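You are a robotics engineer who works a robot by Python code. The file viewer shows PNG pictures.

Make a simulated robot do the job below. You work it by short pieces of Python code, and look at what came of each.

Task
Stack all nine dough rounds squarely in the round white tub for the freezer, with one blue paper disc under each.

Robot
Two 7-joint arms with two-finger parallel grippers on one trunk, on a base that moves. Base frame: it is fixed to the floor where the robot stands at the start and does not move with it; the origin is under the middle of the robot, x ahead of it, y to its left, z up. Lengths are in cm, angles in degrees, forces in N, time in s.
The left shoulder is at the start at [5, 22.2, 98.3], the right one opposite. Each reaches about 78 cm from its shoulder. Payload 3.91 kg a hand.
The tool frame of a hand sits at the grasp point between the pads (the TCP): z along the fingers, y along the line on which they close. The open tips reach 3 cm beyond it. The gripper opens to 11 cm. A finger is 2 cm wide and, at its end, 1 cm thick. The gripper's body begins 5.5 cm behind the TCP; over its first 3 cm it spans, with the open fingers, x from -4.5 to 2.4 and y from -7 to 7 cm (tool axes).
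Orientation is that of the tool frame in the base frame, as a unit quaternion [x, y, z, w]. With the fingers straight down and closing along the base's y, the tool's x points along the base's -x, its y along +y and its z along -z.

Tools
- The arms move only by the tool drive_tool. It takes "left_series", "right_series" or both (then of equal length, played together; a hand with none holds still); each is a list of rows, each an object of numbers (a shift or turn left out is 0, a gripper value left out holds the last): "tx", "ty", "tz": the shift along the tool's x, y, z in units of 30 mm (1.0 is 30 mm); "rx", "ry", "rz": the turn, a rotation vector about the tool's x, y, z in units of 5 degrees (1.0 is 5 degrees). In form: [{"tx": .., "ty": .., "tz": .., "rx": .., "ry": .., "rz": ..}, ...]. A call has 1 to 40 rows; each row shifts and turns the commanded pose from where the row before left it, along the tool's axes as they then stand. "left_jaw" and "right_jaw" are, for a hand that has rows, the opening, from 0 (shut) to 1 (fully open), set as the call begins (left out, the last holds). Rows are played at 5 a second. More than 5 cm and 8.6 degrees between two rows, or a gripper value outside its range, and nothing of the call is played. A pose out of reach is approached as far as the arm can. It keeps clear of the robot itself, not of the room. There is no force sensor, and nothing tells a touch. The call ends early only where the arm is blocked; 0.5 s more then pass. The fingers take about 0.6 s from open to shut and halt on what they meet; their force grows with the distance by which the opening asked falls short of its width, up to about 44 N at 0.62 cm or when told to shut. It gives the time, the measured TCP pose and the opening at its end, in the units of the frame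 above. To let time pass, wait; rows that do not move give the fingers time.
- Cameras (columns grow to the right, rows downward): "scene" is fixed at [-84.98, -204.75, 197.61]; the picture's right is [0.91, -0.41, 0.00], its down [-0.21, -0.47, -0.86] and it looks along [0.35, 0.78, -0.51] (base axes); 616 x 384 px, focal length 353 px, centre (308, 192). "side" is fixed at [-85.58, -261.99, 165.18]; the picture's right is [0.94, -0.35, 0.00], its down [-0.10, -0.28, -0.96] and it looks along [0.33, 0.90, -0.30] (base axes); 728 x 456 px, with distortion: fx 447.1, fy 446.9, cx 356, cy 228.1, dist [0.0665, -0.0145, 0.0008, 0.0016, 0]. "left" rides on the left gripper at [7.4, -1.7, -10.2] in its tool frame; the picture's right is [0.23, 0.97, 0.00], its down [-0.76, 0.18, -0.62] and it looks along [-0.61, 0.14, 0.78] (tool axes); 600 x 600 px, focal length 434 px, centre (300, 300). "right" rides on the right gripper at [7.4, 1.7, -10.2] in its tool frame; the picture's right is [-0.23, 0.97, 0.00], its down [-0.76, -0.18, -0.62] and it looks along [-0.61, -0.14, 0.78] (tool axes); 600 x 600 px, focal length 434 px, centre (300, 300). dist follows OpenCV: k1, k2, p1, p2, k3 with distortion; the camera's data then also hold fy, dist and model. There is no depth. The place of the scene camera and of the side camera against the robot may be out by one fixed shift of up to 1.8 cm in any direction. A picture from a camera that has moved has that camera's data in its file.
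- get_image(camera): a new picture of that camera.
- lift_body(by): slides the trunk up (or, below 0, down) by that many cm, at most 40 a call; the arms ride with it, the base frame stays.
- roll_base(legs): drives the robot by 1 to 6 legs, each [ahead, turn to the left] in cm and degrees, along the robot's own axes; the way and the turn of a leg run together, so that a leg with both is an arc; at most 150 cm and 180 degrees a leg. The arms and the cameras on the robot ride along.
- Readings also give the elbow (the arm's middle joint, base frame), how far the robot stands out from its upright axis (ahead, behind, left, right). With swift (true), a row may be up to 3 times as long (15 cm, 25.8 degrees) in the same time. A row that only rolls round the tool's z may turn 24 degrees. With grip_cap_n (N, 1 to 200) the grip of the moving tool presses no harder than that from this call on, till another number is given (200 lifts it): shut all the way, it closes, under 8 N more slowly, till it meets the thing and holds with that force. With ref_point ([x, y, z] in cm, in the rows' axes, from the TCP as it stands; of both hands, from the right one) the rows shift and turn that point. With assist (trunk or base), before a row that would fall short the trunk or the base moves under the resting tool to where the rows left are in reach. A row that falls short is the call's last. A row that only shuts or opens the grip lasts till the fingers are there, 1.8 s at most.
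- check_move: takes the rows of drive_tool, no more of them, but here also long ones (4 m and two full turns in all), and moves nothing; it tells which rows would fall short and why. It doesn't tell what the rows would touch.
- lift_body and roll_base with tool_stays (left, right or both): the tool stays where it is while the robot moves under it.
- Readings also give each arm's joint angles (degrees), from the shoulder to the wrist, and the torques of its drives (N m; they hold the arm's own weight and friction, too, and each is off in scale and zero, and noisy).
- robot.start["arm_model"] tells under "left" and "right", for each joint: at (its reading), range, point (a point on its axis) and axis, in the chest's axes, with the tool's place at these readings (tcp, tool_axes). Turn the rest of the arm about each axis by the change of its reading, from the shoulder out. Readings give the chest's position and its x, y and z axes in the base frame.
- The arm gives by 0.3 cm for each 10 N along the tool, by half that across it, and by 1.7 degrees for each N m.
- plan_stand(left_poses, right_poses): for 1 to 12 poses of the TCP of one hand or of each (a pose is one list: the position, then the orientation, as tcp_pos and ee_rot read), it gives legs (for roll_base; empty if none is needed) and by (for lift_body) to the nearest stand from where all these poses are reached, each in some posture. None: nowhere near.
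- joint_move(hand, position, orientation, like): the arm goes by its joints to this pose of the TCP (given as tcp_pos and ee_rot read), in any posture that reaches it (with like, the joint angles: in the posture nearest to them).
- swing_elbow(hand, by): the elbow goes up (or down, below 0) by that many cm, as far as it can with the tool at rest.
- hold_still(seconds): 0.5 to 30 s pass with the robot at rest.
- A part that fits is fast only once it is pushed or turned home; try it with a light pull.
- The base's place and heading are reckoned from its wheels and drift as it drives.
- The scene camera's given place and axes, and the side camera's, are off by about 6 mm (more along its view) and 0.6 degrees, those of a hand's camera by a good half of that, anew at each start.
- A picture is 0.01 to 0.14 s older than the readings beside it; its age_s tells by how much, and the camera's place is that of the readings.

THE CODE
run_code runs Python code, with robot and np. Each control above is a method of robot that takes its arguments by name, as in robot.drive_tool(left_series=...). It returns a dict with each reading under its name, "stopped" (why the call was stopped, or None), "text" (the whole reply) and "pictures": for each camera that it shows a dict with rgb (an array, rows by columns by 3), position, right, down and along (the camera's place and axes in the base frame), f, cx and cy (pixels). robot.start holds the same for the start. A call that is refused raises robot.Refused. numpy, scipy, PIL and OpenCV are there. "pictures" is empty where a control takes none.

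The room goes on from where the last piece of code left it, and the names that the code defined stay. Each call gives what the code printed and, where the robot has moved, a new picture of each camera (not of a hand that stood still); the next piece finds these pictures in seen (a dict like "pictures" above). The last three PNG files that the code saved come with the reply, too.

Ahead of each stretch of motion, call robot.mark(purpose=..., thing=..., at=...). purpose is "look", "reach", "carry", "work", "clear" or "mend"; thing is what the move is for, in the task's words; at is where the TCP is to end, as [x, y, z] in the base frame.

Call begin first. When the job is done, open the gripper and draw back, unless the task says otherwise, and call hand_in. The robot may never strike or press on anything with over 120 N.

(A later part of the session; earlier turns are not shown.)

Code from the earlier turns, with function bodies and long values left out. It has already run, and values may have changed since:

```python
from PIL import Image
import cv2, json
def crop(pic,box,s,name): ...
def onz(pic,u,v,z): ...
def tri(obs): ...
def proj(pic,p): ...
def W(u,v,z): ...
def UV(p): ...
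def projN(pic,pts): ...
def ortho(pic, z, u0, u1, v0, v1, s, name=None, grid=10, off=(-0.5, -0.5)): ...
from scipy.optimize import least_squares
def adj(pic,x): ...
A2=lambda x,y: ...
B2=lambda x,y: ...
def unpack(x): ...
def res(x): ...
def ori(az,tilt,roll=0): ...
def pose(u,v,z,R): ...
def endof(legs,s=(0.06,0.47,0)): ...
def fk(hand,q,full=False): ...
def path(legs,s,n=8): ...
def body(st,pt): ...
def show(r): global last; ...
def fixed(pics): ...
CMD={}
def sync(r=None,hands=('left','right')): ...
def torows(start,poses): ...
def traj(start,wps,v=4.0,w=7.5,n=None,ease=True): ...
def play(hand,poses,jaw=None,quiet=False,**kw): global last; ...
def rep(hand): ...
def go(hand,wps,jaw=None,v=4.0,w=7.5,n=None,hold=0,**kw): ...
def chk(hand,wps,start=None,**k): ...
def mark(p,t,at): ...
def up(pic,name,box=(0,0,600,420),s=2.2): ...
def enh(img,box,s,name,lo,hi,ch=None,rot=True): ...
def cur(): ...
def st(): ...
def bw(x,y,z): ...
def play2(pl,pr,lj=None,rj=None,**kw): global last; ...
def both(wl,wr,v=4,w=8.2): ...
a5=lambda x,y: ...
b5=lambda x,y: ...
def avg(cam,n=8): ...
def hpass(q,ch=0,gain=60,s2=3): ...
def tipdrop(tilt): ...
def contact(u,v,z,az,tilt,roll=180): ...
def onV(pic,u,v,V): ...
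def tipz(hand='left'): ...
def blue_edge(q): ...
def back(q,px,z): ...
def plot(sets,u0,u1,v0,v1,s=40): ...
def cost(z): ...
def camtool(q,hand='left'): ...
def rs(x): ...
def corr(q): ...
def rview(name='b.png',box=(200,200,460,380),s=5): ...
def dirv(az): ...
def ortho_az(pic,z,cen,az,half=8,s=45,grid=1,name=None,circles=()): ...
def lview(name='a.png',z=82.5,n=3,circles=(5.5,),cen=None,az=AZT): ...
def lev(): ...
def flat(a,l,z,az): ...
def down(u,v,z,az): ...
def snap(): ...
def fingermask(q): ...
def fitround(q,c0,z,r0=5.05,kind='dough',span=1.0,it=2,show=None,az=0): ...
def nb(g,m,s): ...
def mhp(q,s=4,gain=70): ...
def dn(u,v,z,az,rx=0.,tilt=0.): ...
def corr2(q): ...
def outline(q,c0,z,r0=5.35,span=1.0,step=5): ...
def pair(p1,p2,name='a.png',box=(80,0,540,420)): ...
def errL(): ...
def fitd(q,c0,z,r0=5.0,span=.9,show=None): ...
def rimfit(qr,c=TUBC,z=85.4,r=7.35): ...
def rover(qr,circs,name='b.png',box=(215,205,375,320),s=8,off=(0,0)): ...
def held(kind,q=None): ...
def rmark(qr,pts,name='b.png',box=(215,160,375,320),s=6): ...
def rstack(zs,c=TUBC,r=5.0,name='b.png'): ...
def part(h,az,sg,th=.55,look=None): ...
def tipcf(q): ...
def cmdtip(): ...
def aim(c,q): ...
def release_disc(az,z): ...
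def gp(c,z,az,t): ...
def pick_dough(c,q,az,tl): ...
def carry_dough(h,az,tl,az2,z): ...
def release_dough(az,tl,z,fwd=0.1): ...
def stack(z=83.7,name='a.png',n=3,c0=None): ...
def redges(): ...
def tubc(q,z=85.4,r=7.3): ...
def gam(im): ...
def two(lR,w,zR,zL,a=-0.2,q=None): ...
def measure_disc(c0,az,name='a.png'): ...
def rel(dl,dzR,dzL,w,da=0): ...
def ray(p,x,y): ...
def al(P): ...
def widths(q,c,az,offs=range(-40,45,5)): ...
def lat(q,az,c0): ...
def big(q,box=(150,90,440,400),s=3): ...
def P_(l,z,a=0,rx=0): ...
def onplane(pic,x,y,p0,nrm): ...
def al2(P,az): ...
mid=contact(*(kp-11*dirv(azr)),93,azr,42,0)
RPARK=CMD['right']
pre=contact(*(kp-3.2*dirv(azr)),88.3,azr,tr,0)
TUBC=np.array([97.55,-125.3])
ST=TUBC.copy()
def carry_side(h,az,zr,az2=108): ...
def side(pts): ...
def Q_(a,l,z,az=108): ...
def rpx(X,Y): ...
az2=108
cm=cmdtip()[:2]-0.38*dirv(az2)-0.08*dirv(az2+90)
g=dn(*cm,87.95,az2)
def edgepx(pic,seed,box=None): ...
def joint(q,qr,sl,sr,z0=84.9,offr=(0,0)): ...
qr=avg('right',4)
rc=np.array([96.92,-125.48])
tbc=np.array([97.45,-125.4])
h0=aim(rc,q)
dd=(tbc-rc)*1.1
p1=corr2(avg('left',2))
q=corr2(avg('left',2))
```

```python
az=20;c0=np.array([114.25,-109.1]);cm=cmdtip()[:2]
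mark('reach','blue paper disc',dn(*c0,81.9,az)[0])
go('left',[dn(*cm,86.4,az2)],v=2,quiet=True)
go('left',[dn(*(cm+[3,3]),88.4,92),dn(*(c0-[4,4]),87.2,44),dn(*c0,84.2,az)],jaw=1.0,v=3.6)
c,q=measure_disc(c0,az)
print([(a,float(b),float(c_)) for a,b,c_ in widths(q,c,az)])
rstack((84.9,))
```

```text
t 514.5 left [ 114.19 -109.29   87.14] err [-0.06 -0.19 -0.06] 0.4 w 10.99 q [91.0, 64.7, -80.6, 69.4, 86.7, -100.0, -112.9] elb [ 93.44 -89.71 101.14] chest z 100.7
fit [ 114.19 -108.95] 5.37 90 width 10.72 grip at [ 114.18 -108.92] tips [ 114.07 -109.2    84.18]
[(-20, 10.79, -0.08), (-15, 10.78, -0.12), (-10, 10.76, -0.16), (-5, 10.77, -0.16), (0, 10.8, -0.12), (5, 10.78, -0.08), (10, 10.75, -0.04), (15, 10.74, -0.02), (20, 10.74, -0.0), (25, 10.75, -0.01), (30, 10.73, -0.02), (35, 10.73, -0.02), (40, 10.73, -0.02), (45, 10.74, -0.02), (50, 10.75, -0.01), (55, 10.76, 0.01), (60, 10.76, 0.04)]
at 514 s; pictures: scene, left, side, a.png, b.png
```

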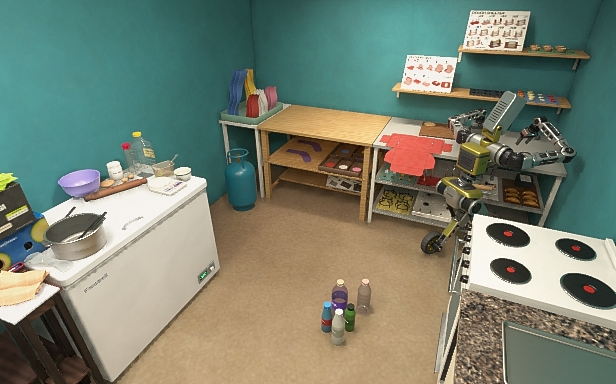

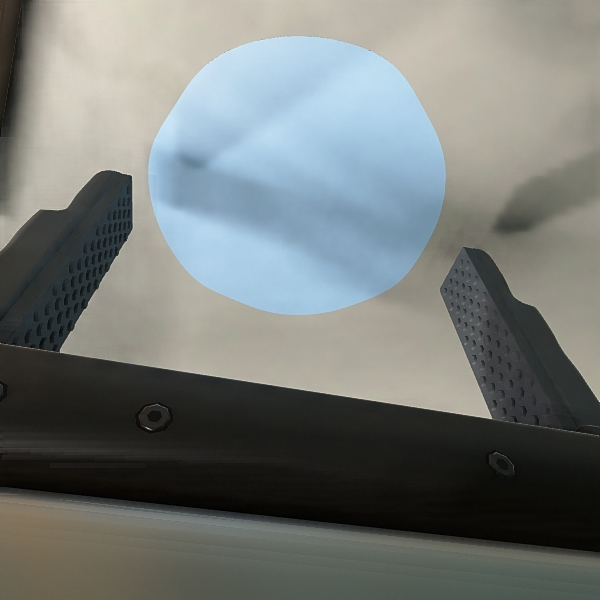

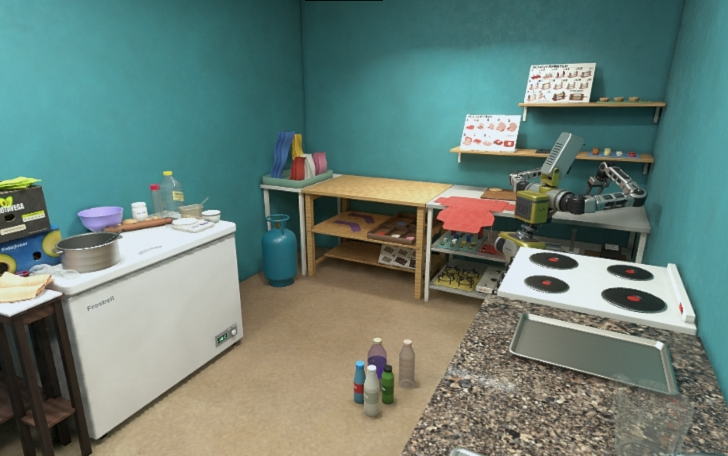

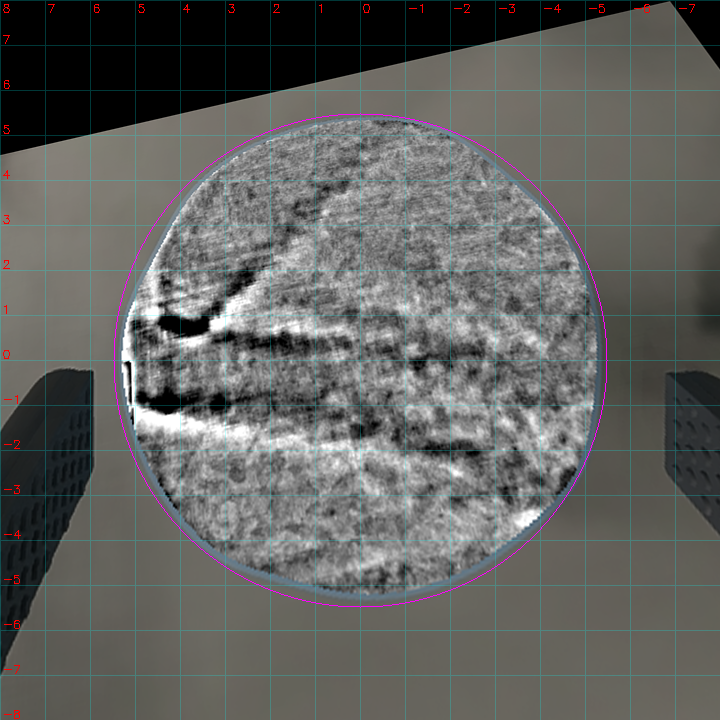

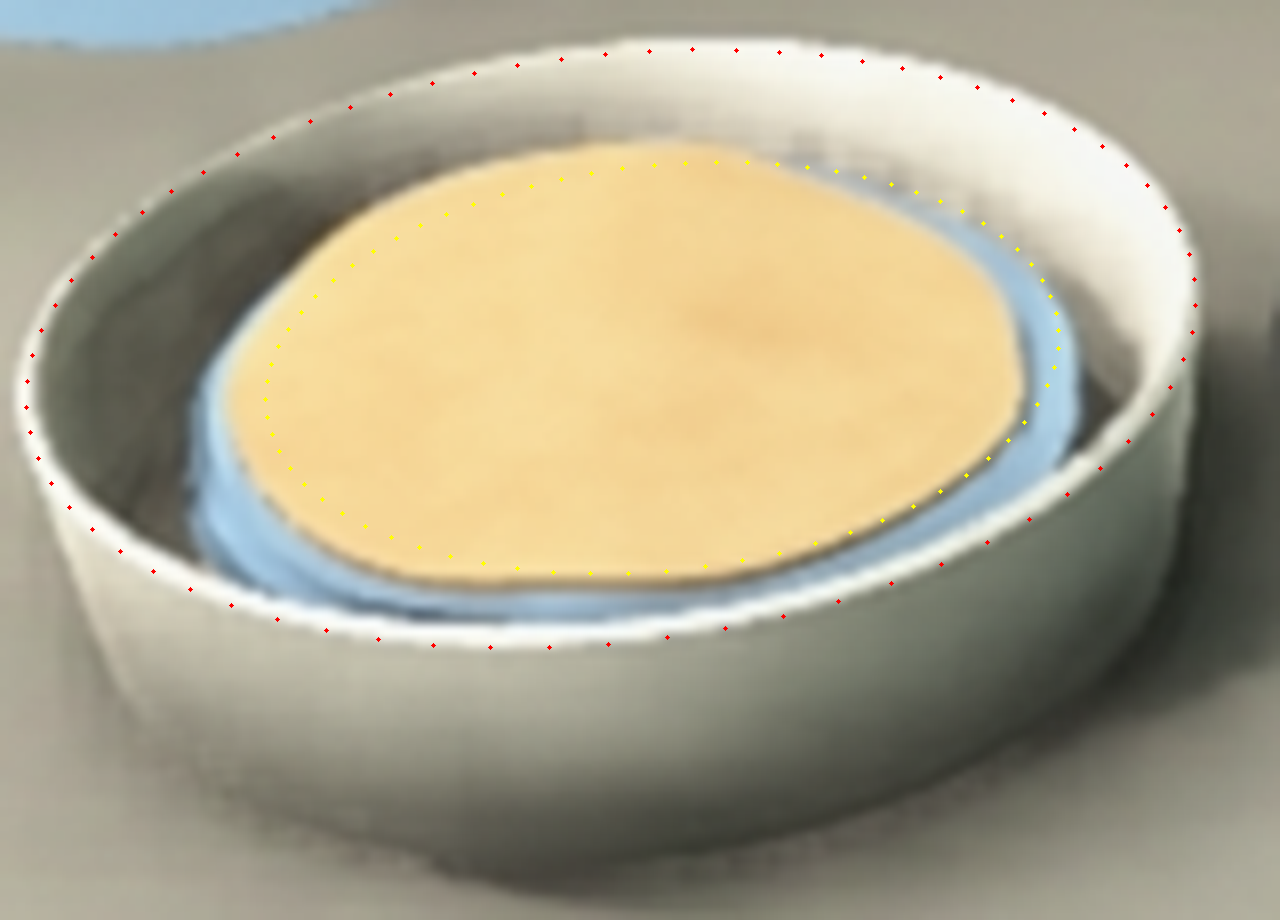

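```python
h=aim(c,q)
go('left',[dn(*h,82.6,az)],v=1.2)
q=corr2(avg('left',4));l=lat(q,az,c);print('lat',l,tipcf(q),lev())
rstack((84.9,),c=TUBC);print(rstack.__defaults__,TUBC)
```

```text
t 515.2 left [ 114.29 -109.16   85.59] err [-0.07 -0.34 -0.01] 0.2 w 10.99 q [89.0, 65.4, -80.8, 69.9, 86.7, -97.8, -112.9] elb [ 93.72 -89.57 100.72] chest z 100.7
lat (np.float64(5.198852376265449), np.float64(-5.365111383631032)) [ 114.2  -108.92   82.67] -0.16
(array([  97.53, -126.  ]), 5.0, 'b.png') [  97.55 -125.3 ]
at 515 s; pictures: scene, left, side, b.png
```

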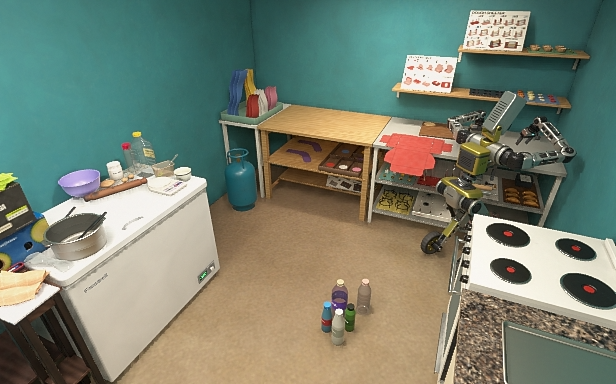

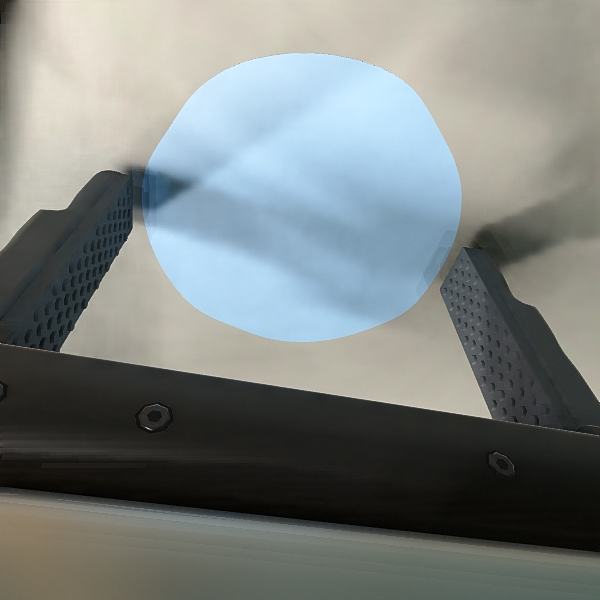

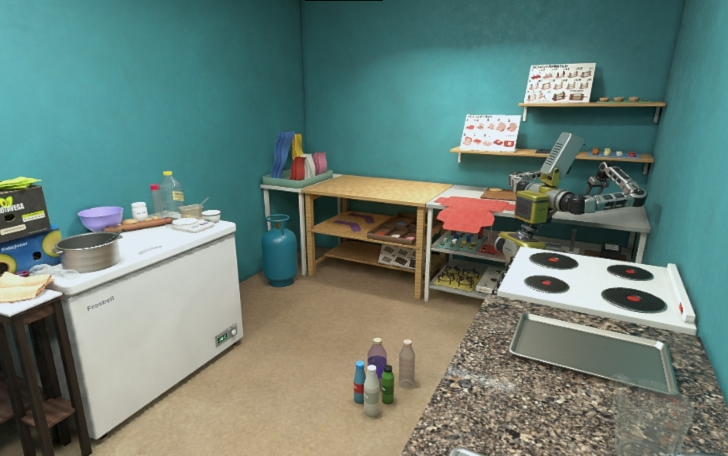

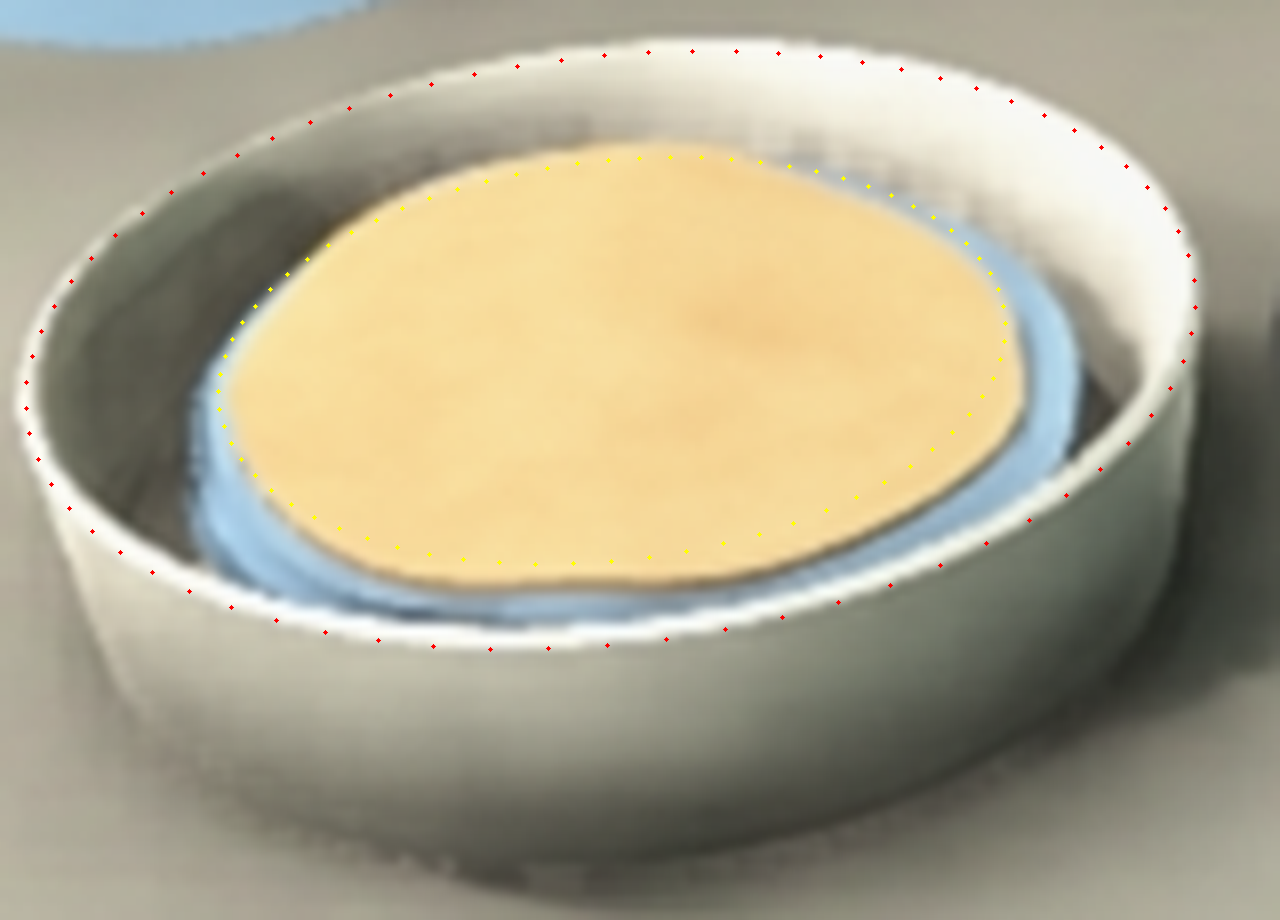

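```python
h=h+dirv(az+90)*(-0.08)
g=dn(*h,81.9,az)
go('left',[g],v=1.0);print(lev())
p1=avg('left',1)
go('left',[g],jaw=0.65)
p2=avg('left',1);pair(p1,p2)
```

```text
t 515.7 left [ 114.28 -109.04   85.15] err [-0.11 -0.14  0.25] 0.2 w 10.99 q [88.2, 65.4, -80.8, 70.1, 86.7, -96.9, -112.7] elb [ 93.41 -89.48 100.69] chest z 100.71
0.06
t 516.9 left [ 114.24 -109.03   85.13] err [-0.15 -0.13  0.23] 0.2 w 7.05 q [88.2, 65.5, -80.7, 70.3, 86.6, -96.9, -112.6] elb [ 93.53 -89.37 100.46] chest z 100.7
at 517 s; pictures: scene, left, side, a.png
```

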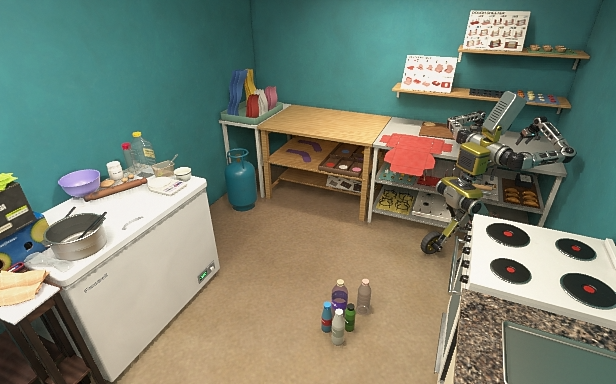

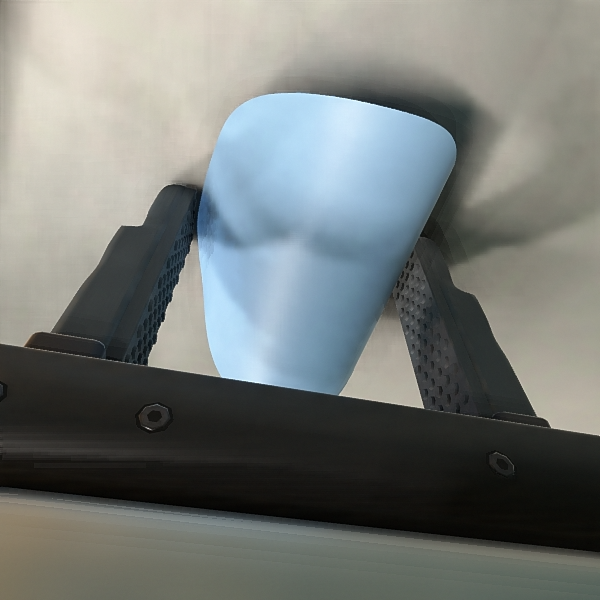

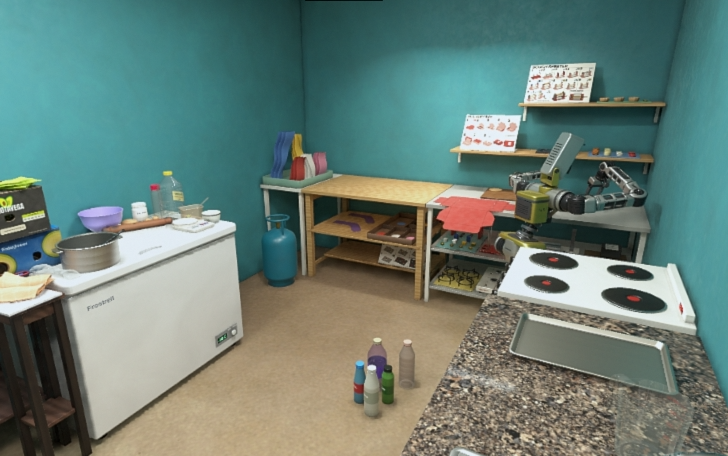

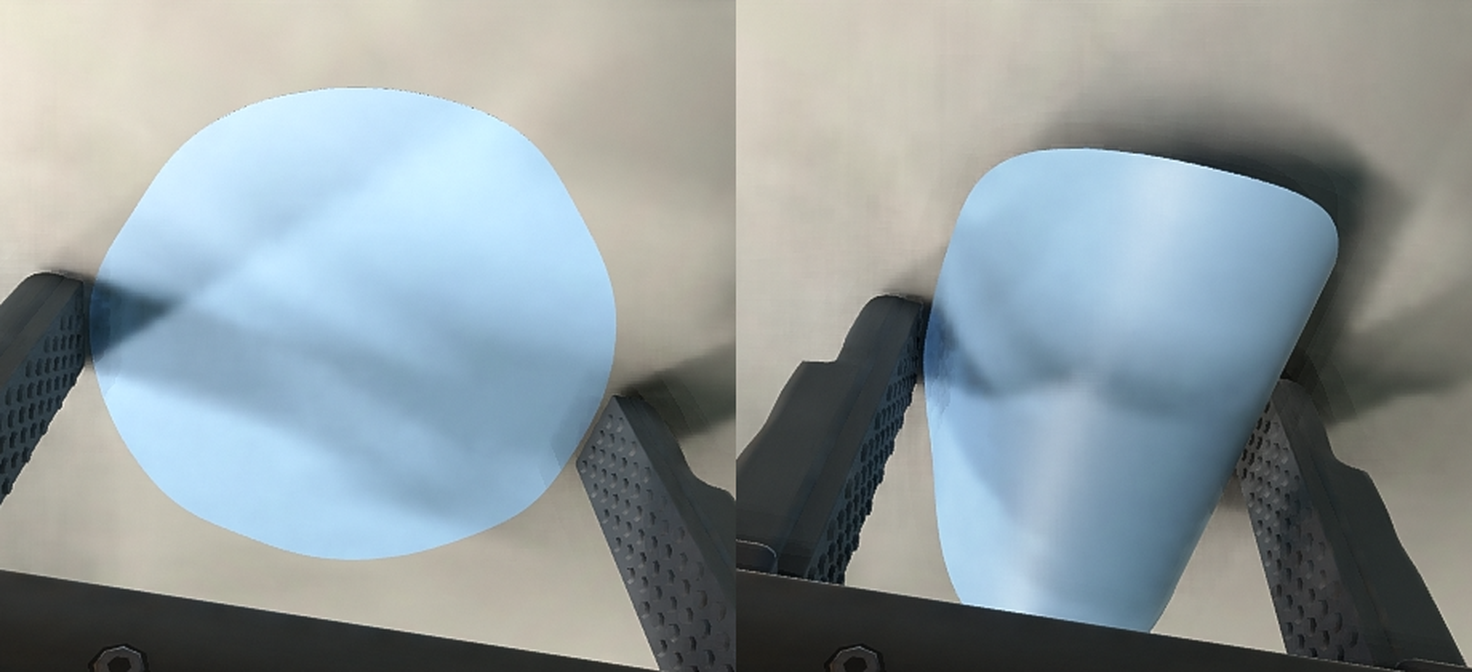

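```python
go('left',[g],jaw=0.385)
p3=avg('left',1);pair(p2,p3)
qr=avg('right',3);Image.fromarray(qr['rgb'][280:420,280:440]).rotate(180).resize((1280,1120),Image.LANCZOS).save('b.png')
```

```text
t 518.4 left [ 114.23 -109.03   85.  ] err [-0.16 -0.13  0.1 ] 0.2 w 4.55 q [88.1, 65.5, -80.6, 70.0, 86.8, -96.9, -112.9] elb [ 93.53 -89.37 100.46] chest z 100.7
at 518 s; pictures: scene, left, side, a.png, b.png
```

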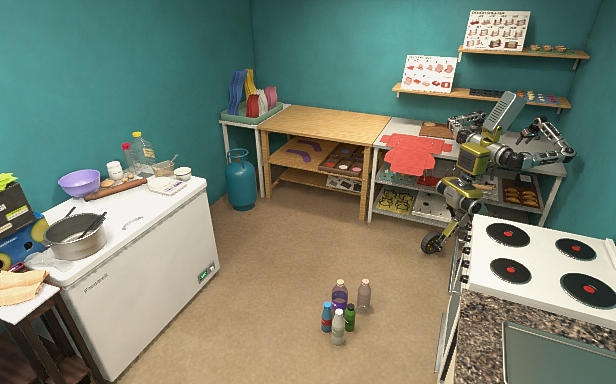

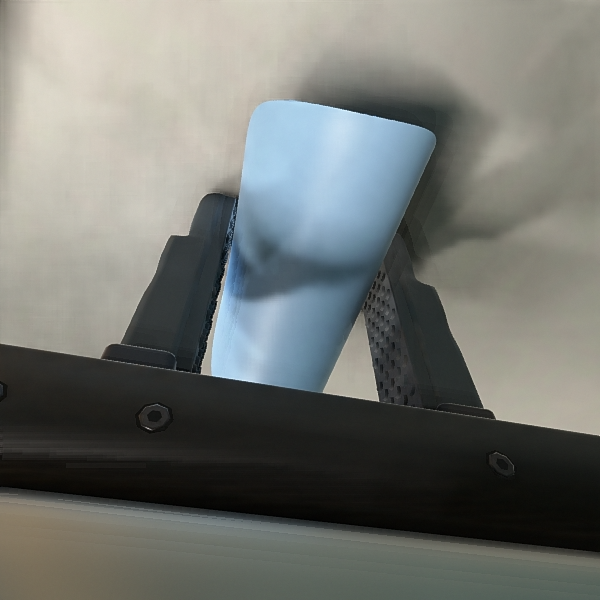

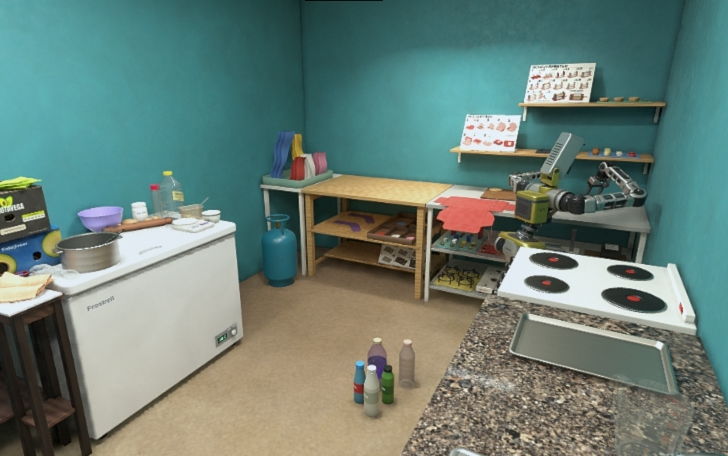

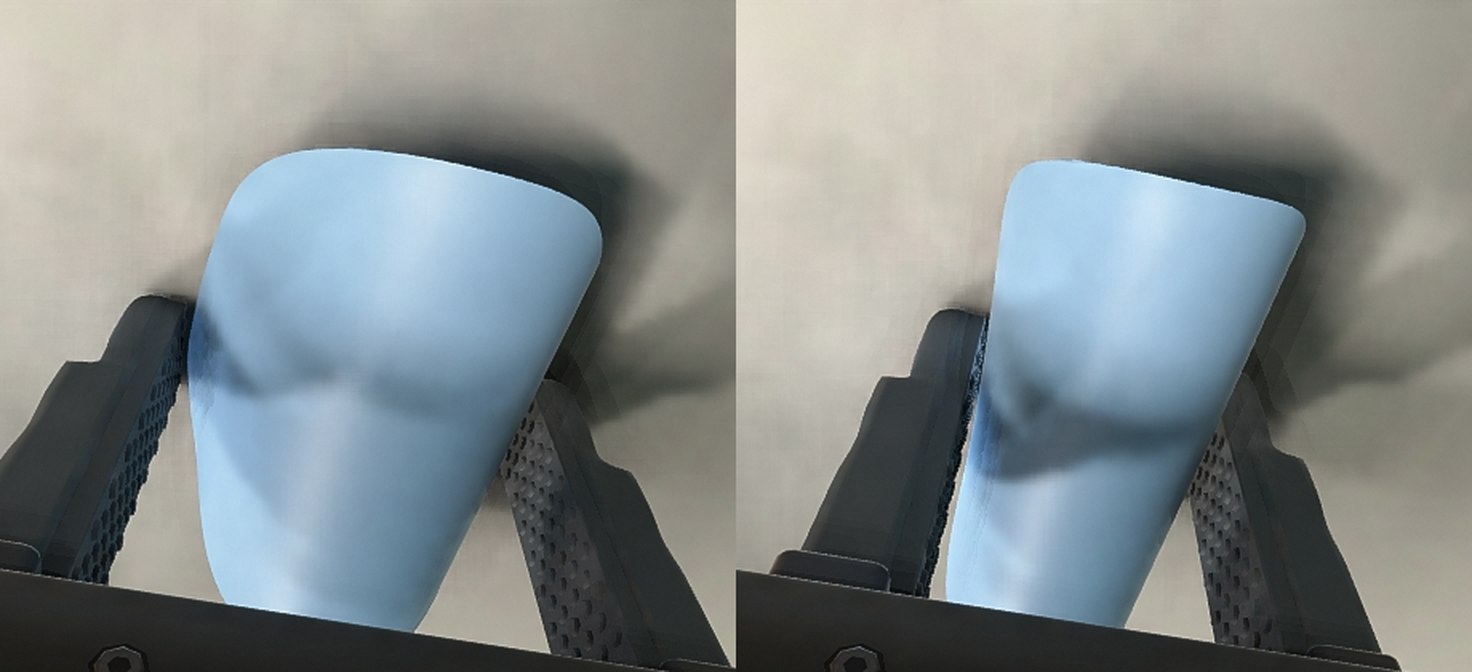

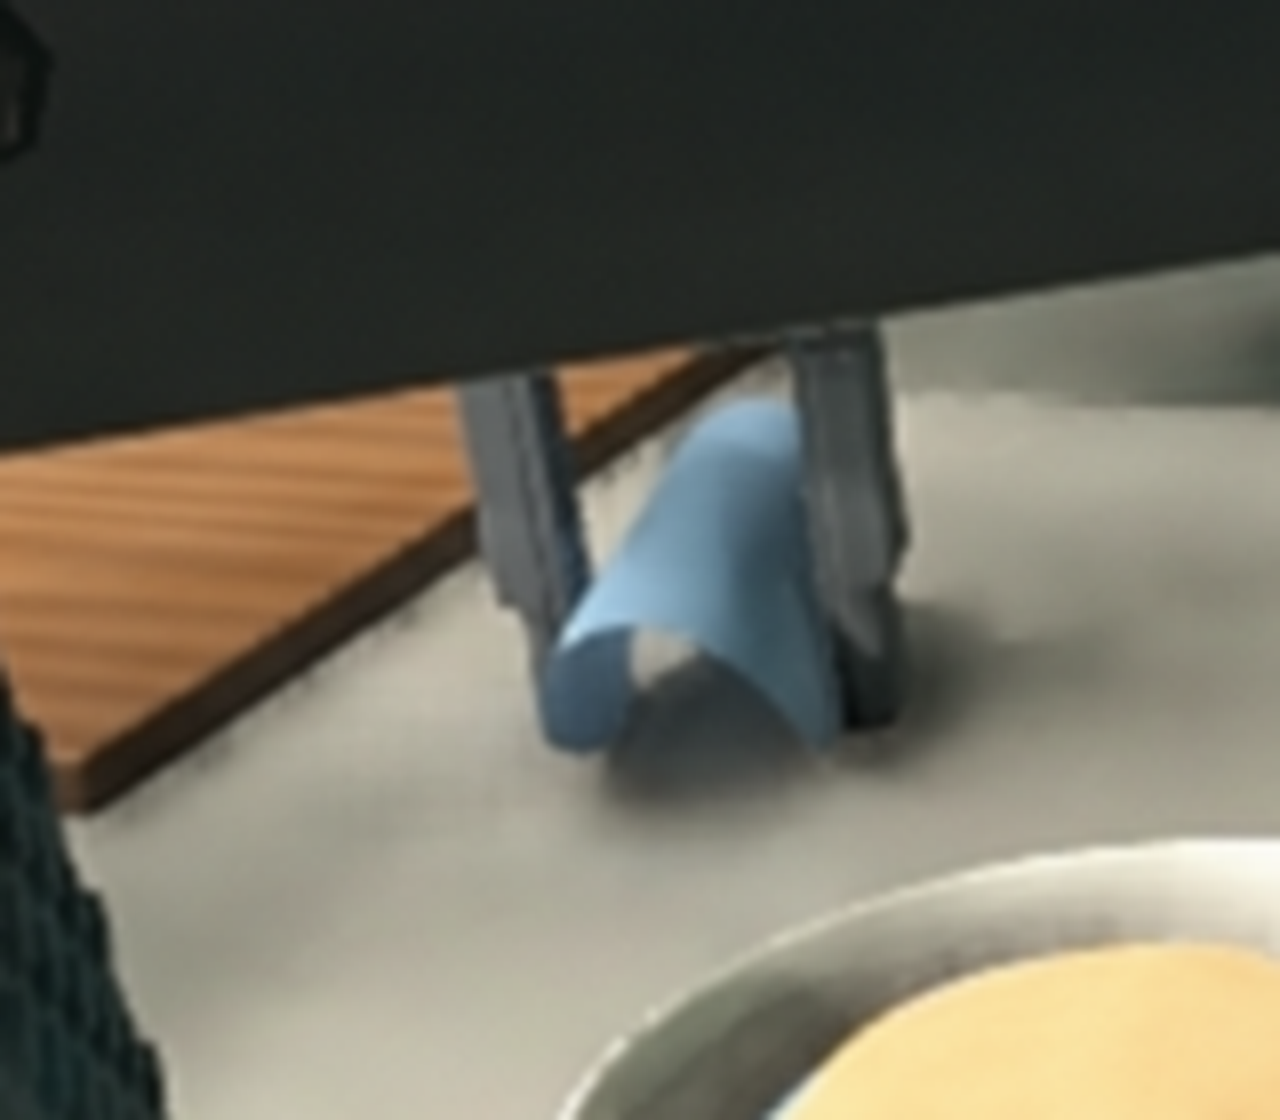

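```python
go('left',[g],jaw=0.345)
p1=avg('left',1)
tg=ST+np.array([0.1,-0.05]);d=(tg-h)/np.linalg.norm(tg-h)
mark('carry','blue paper disc',dn(*tg,85.4,az)[0])
go('left',[dn(*h,84.0,az),dn(*(h+5*d),87.2,az),dn(*(tg-5*d),87.9,az),dn(*tg,86.9,az)],v=2.8)
q=corr2(avg('left',3));print(tipcf(q),tubc(q));pair(p1,q)
qr=avg('right',4);Image.fromarray(qr['rgb'][180:370,200:400]).rotate(180).resize((1200,1140),Image.LANCZOS).save('b.png')
```

```text
t 519.0 left [ 114.21 -109.04   85.  ] err [-0.18 -0.14  0.1 ] 0.2 w 3.66 q [88.1, 65.6, -80.7, 70.2, 86.7, -96.9, -112.8] elb [ 93.53 -89.37 100.46] chest z 100.7
t 522.2 left [  97.44 -125.48   89.87] err [-0.21 -0.13 -0.03] 0.4 w 3.65 q [94.2, 49.4, -80.1, 94.4, 94.2, -102.9, -71.3] elb [ 94.84 -97.62 102.25] chest z 100.37
[  97.34 -125.53   86.91] (array([  97.46, -125.42,    7.31]), 51)
at 522 s; pictures: scene, left, side, a.png, b.png
```

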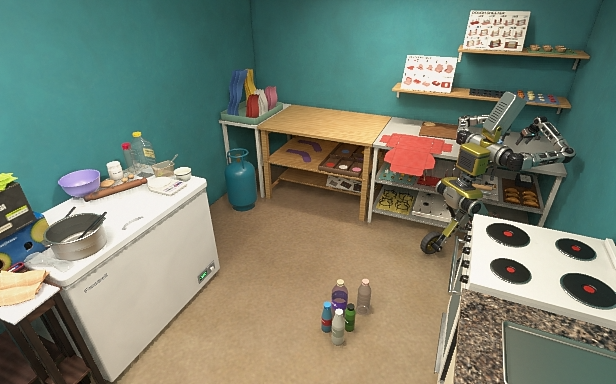

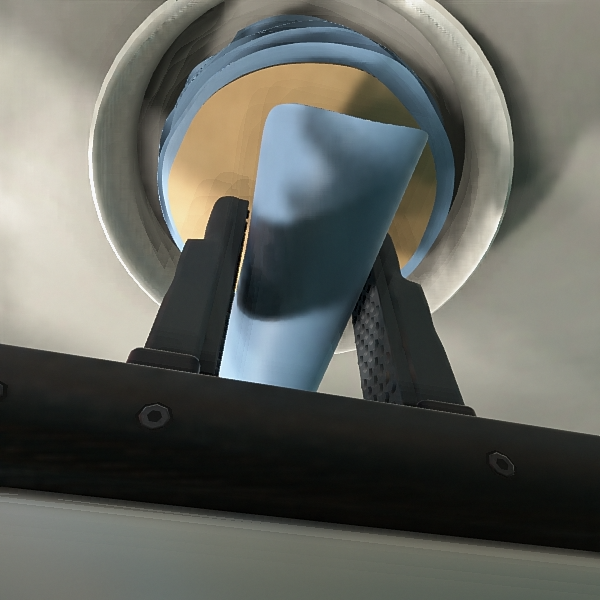

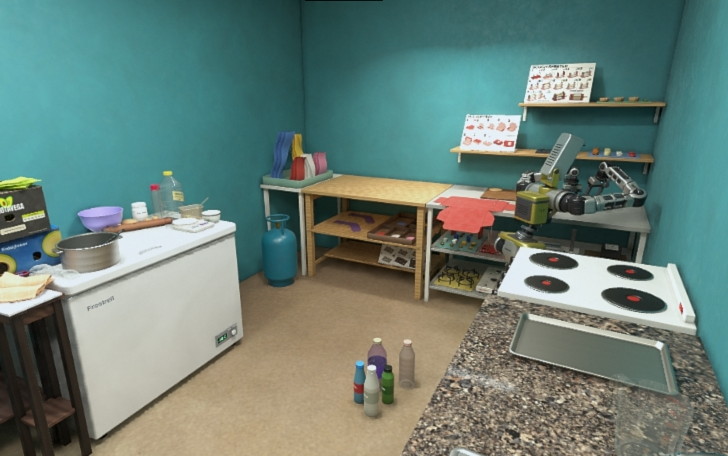

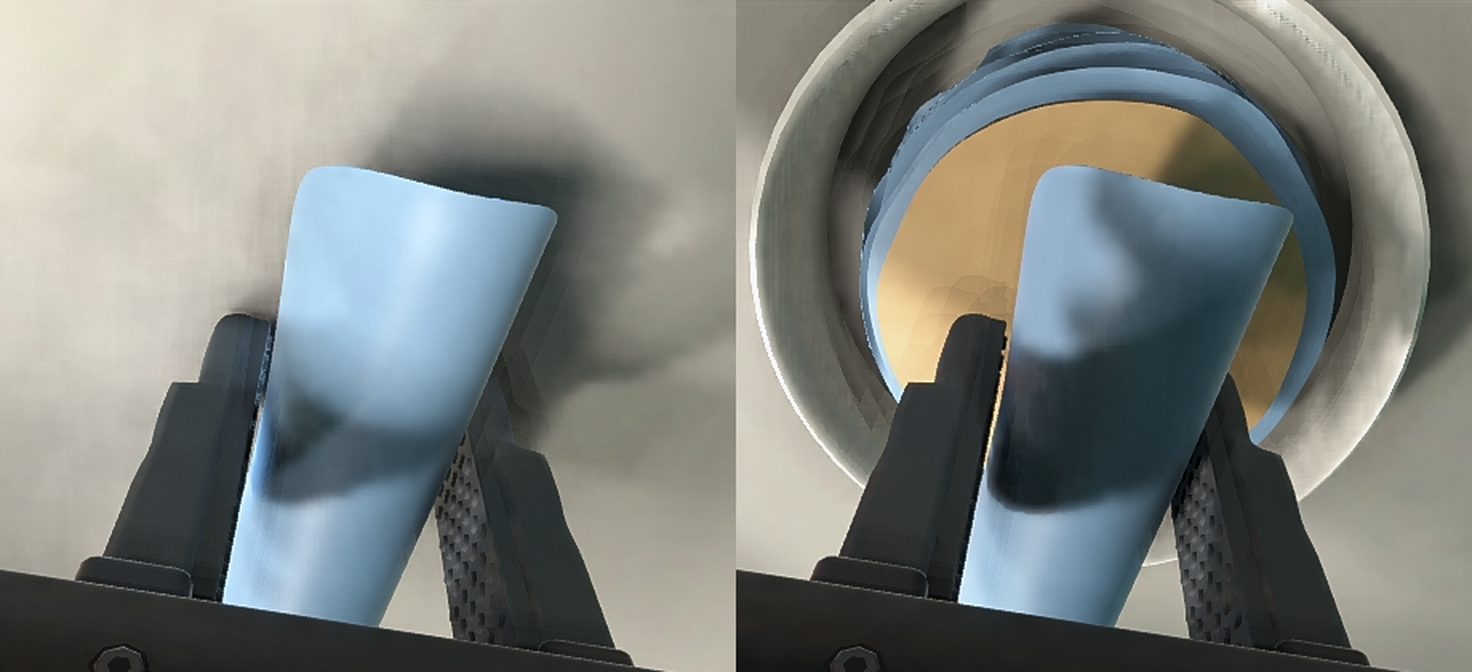

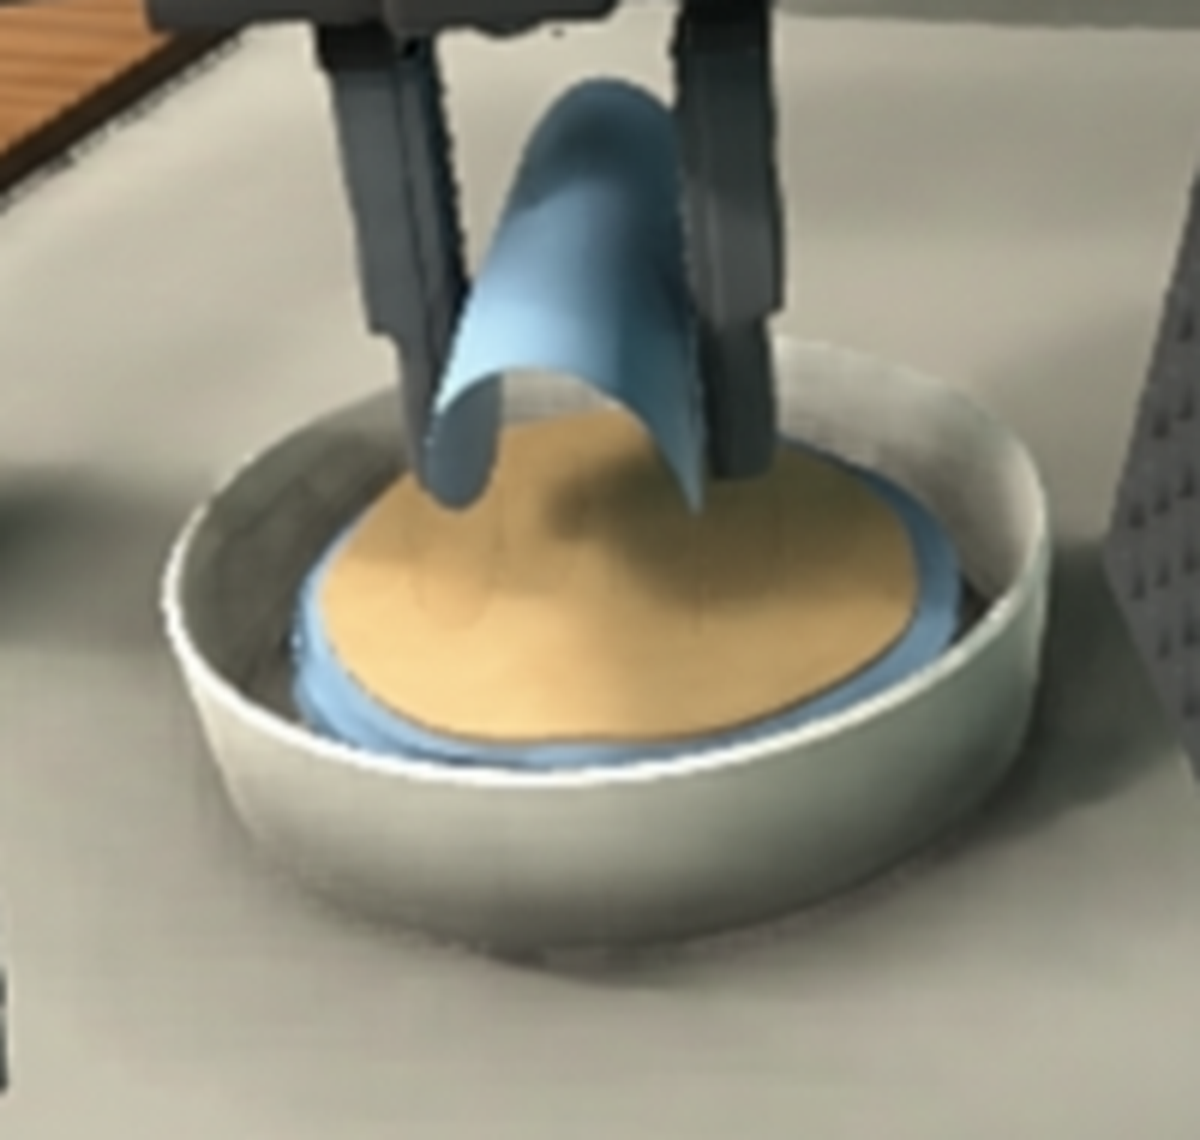

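```python
g=dn(*aim(np.array([97.46,-125.42])+0.15*dirv(az),q),85.45,az)
go('left',[g],jaw=0.7,v=1.5,quiet=True)
p1=avg('left',1)
go('left',[g],jaw=1.0)
q=corr2(avg('left',2));print('tips',tipcf(q),tubc(q))
pair(p1,q)
for zz in(85.0,85.3): print(round(zz,1),fitround(q,TUBC,zz,5.35,'blue',span=.9)[:3])
qr=avg('right',4);Image.fromarray(qr['rgb'][180:370,200:400]).rotate(180).resize((1200,1140),Image.LANCZOS).save('b.png')
```

```text
t 523.5 left [  97.6  -125.23   88.55] err [-0.31 -0.05  0.1 ] 0.4 w 10.95 q [92.7, 50.1, -80.5, 95.0, 93.1, -101.4, -71.7] elb [ 94.92 -97.09 101.63] chest z 100.37
tips [  97.64 -125.33   85.64] (array([  97.47, -125.46,    7.35]), 55)
85.0 (array([  97.81, -125.16]), np.float64(5.46416823145996), 76)
85.3 (array([  97.94, -125.07]), np.float64(5.344550316752292), 76)
at 524 s; pictures: scene, left, side, a.png, b.png
```

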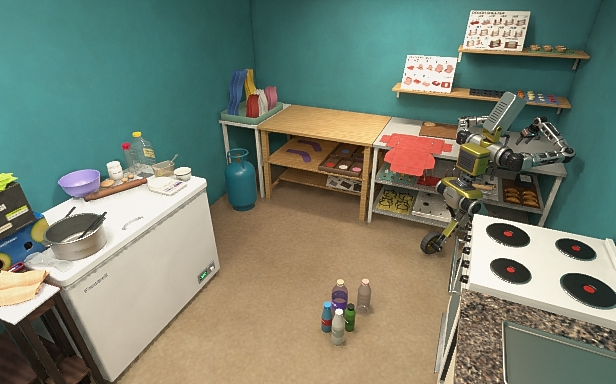

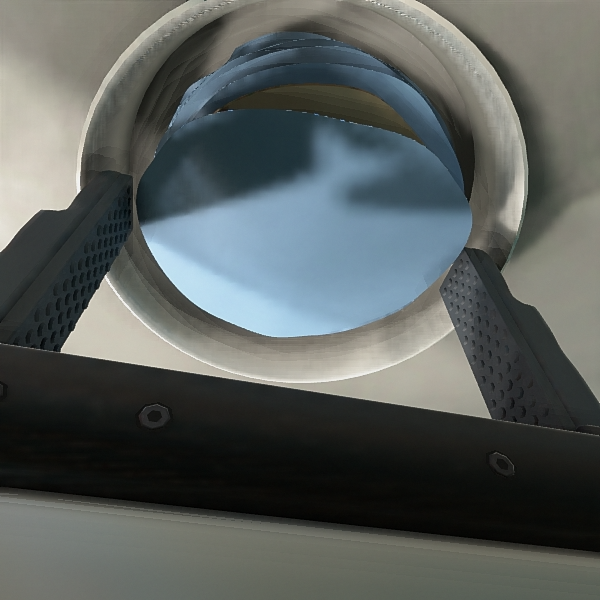

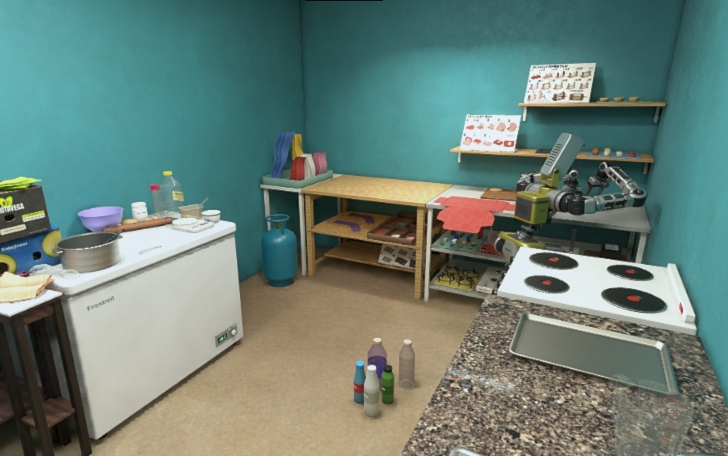

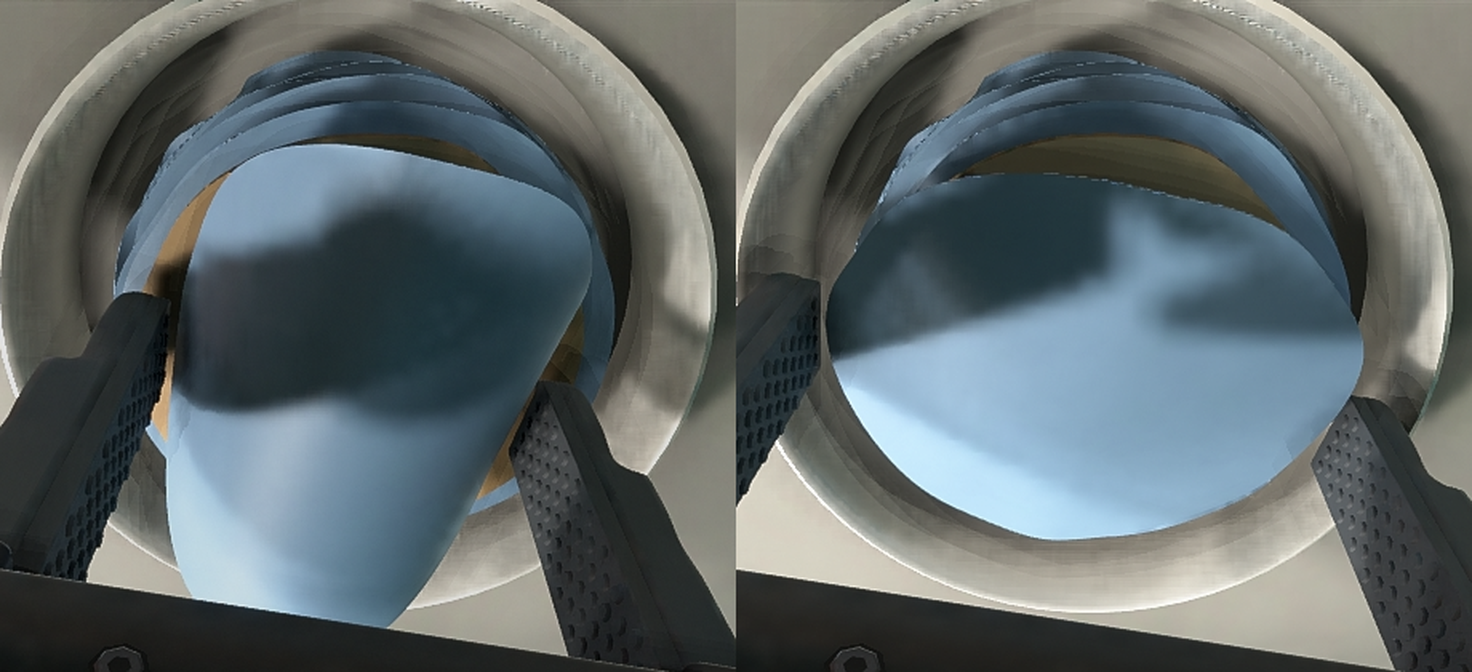

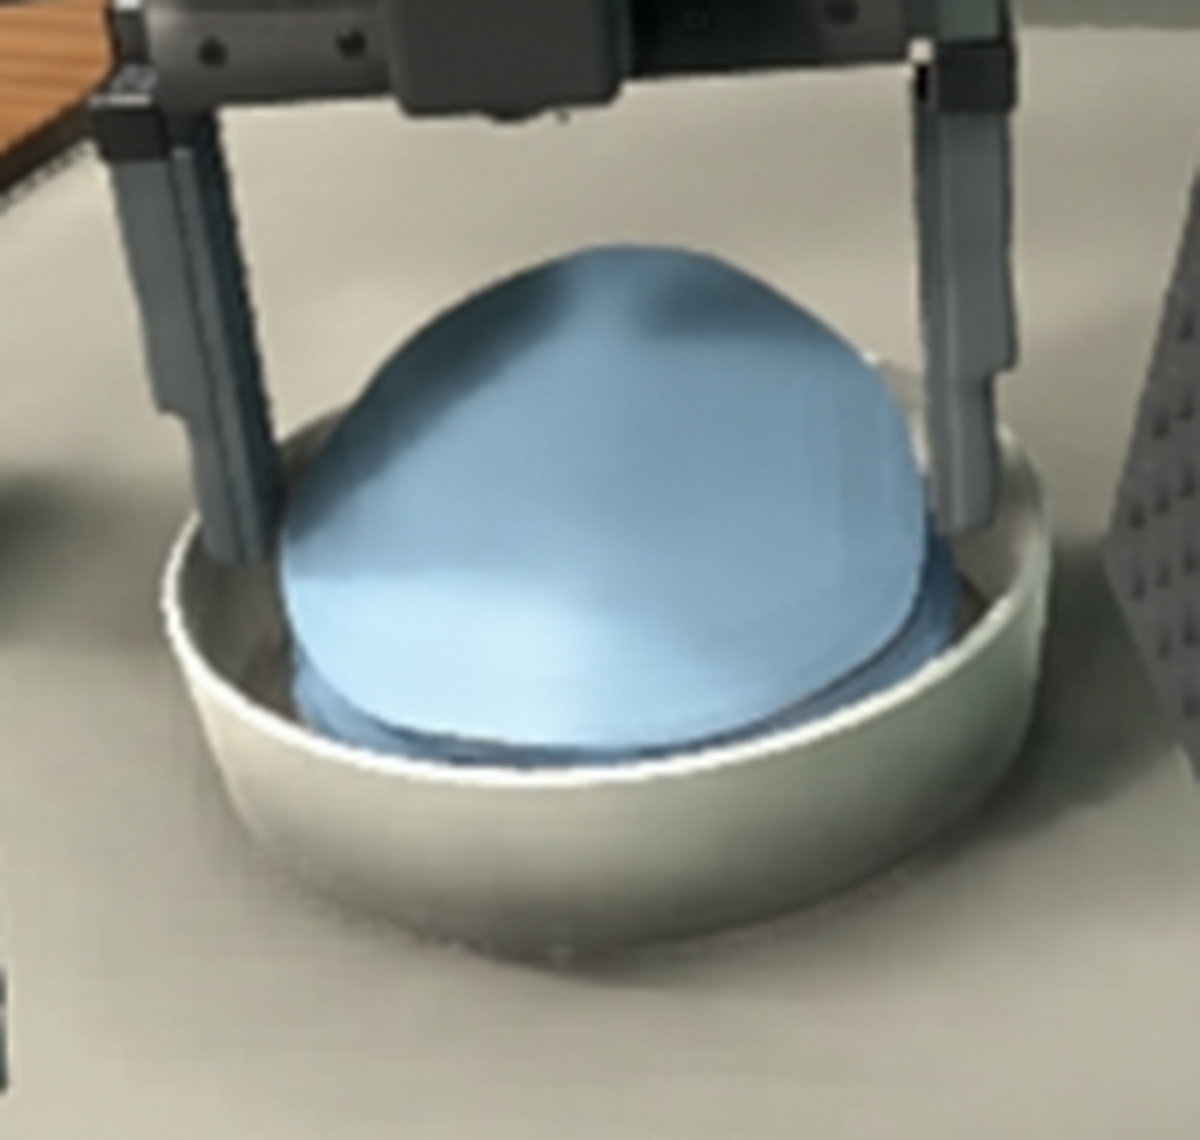

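```python
azr,tr=18,52;tbc=np.array([97.47,-125.44]);kp=tbc-3.1*dirv(20)
print(UV(mid[0]),mid[1].apply([0,0,1]),UV(pre[0]),UV(RPARK[0]),UV(CMD['right'][0]))
pre=contact(*(kp-3.2*dirv(18)),88.8,18,52,0);pin=contact(*kp,85.2,18,52,0)
chk('right',[mid,pre,pin])
```

```text
[  83.38 -130.07   95.9 ] [ 0.33  0.58 -0.74] [  89.87 -127.99   90.93] [  73.54 -138.46  101.12] [  73.54 -138.46  101.12]
every row is in reach
at 524 s; pictures: scene, side
```

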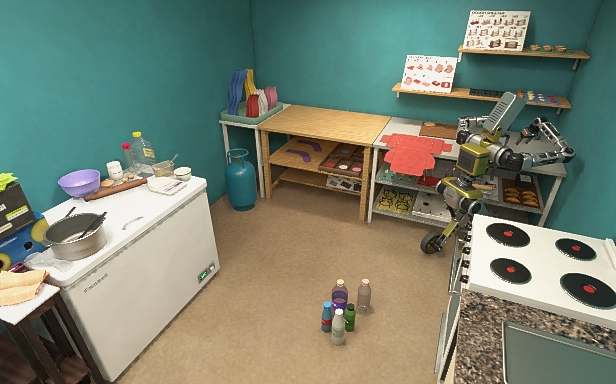

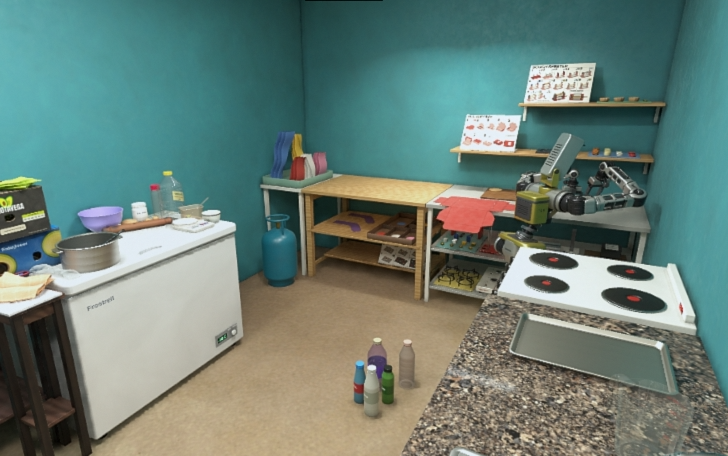

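```python
mark('mend','blue paper disc',pin[0])
go('right',[mid,pre,contact(*(kp-0.8*dirv(18)),86.4,18,52,0),pin],jaw=0.0,v=3.0)
p1=avg('left',1);qr=avg('right',2)
Image.fromarray(np.hstack([p1['rgb'],qr['rgb'][::-1,::-1]])).save('a.png')
```

```text
t 526.1 right [  92.99 -126.9    87.7 ] err [ 0.1   0.14 -0.13] 0.2 w 1.93 q [79.7, 1.3, -82.4, 90.9, 52.8, -52.0, 34.9] elb [  57.14 -150.69   96.13] chest z 101.04
at 526 s; pictures: scene, right, side, a.png
```

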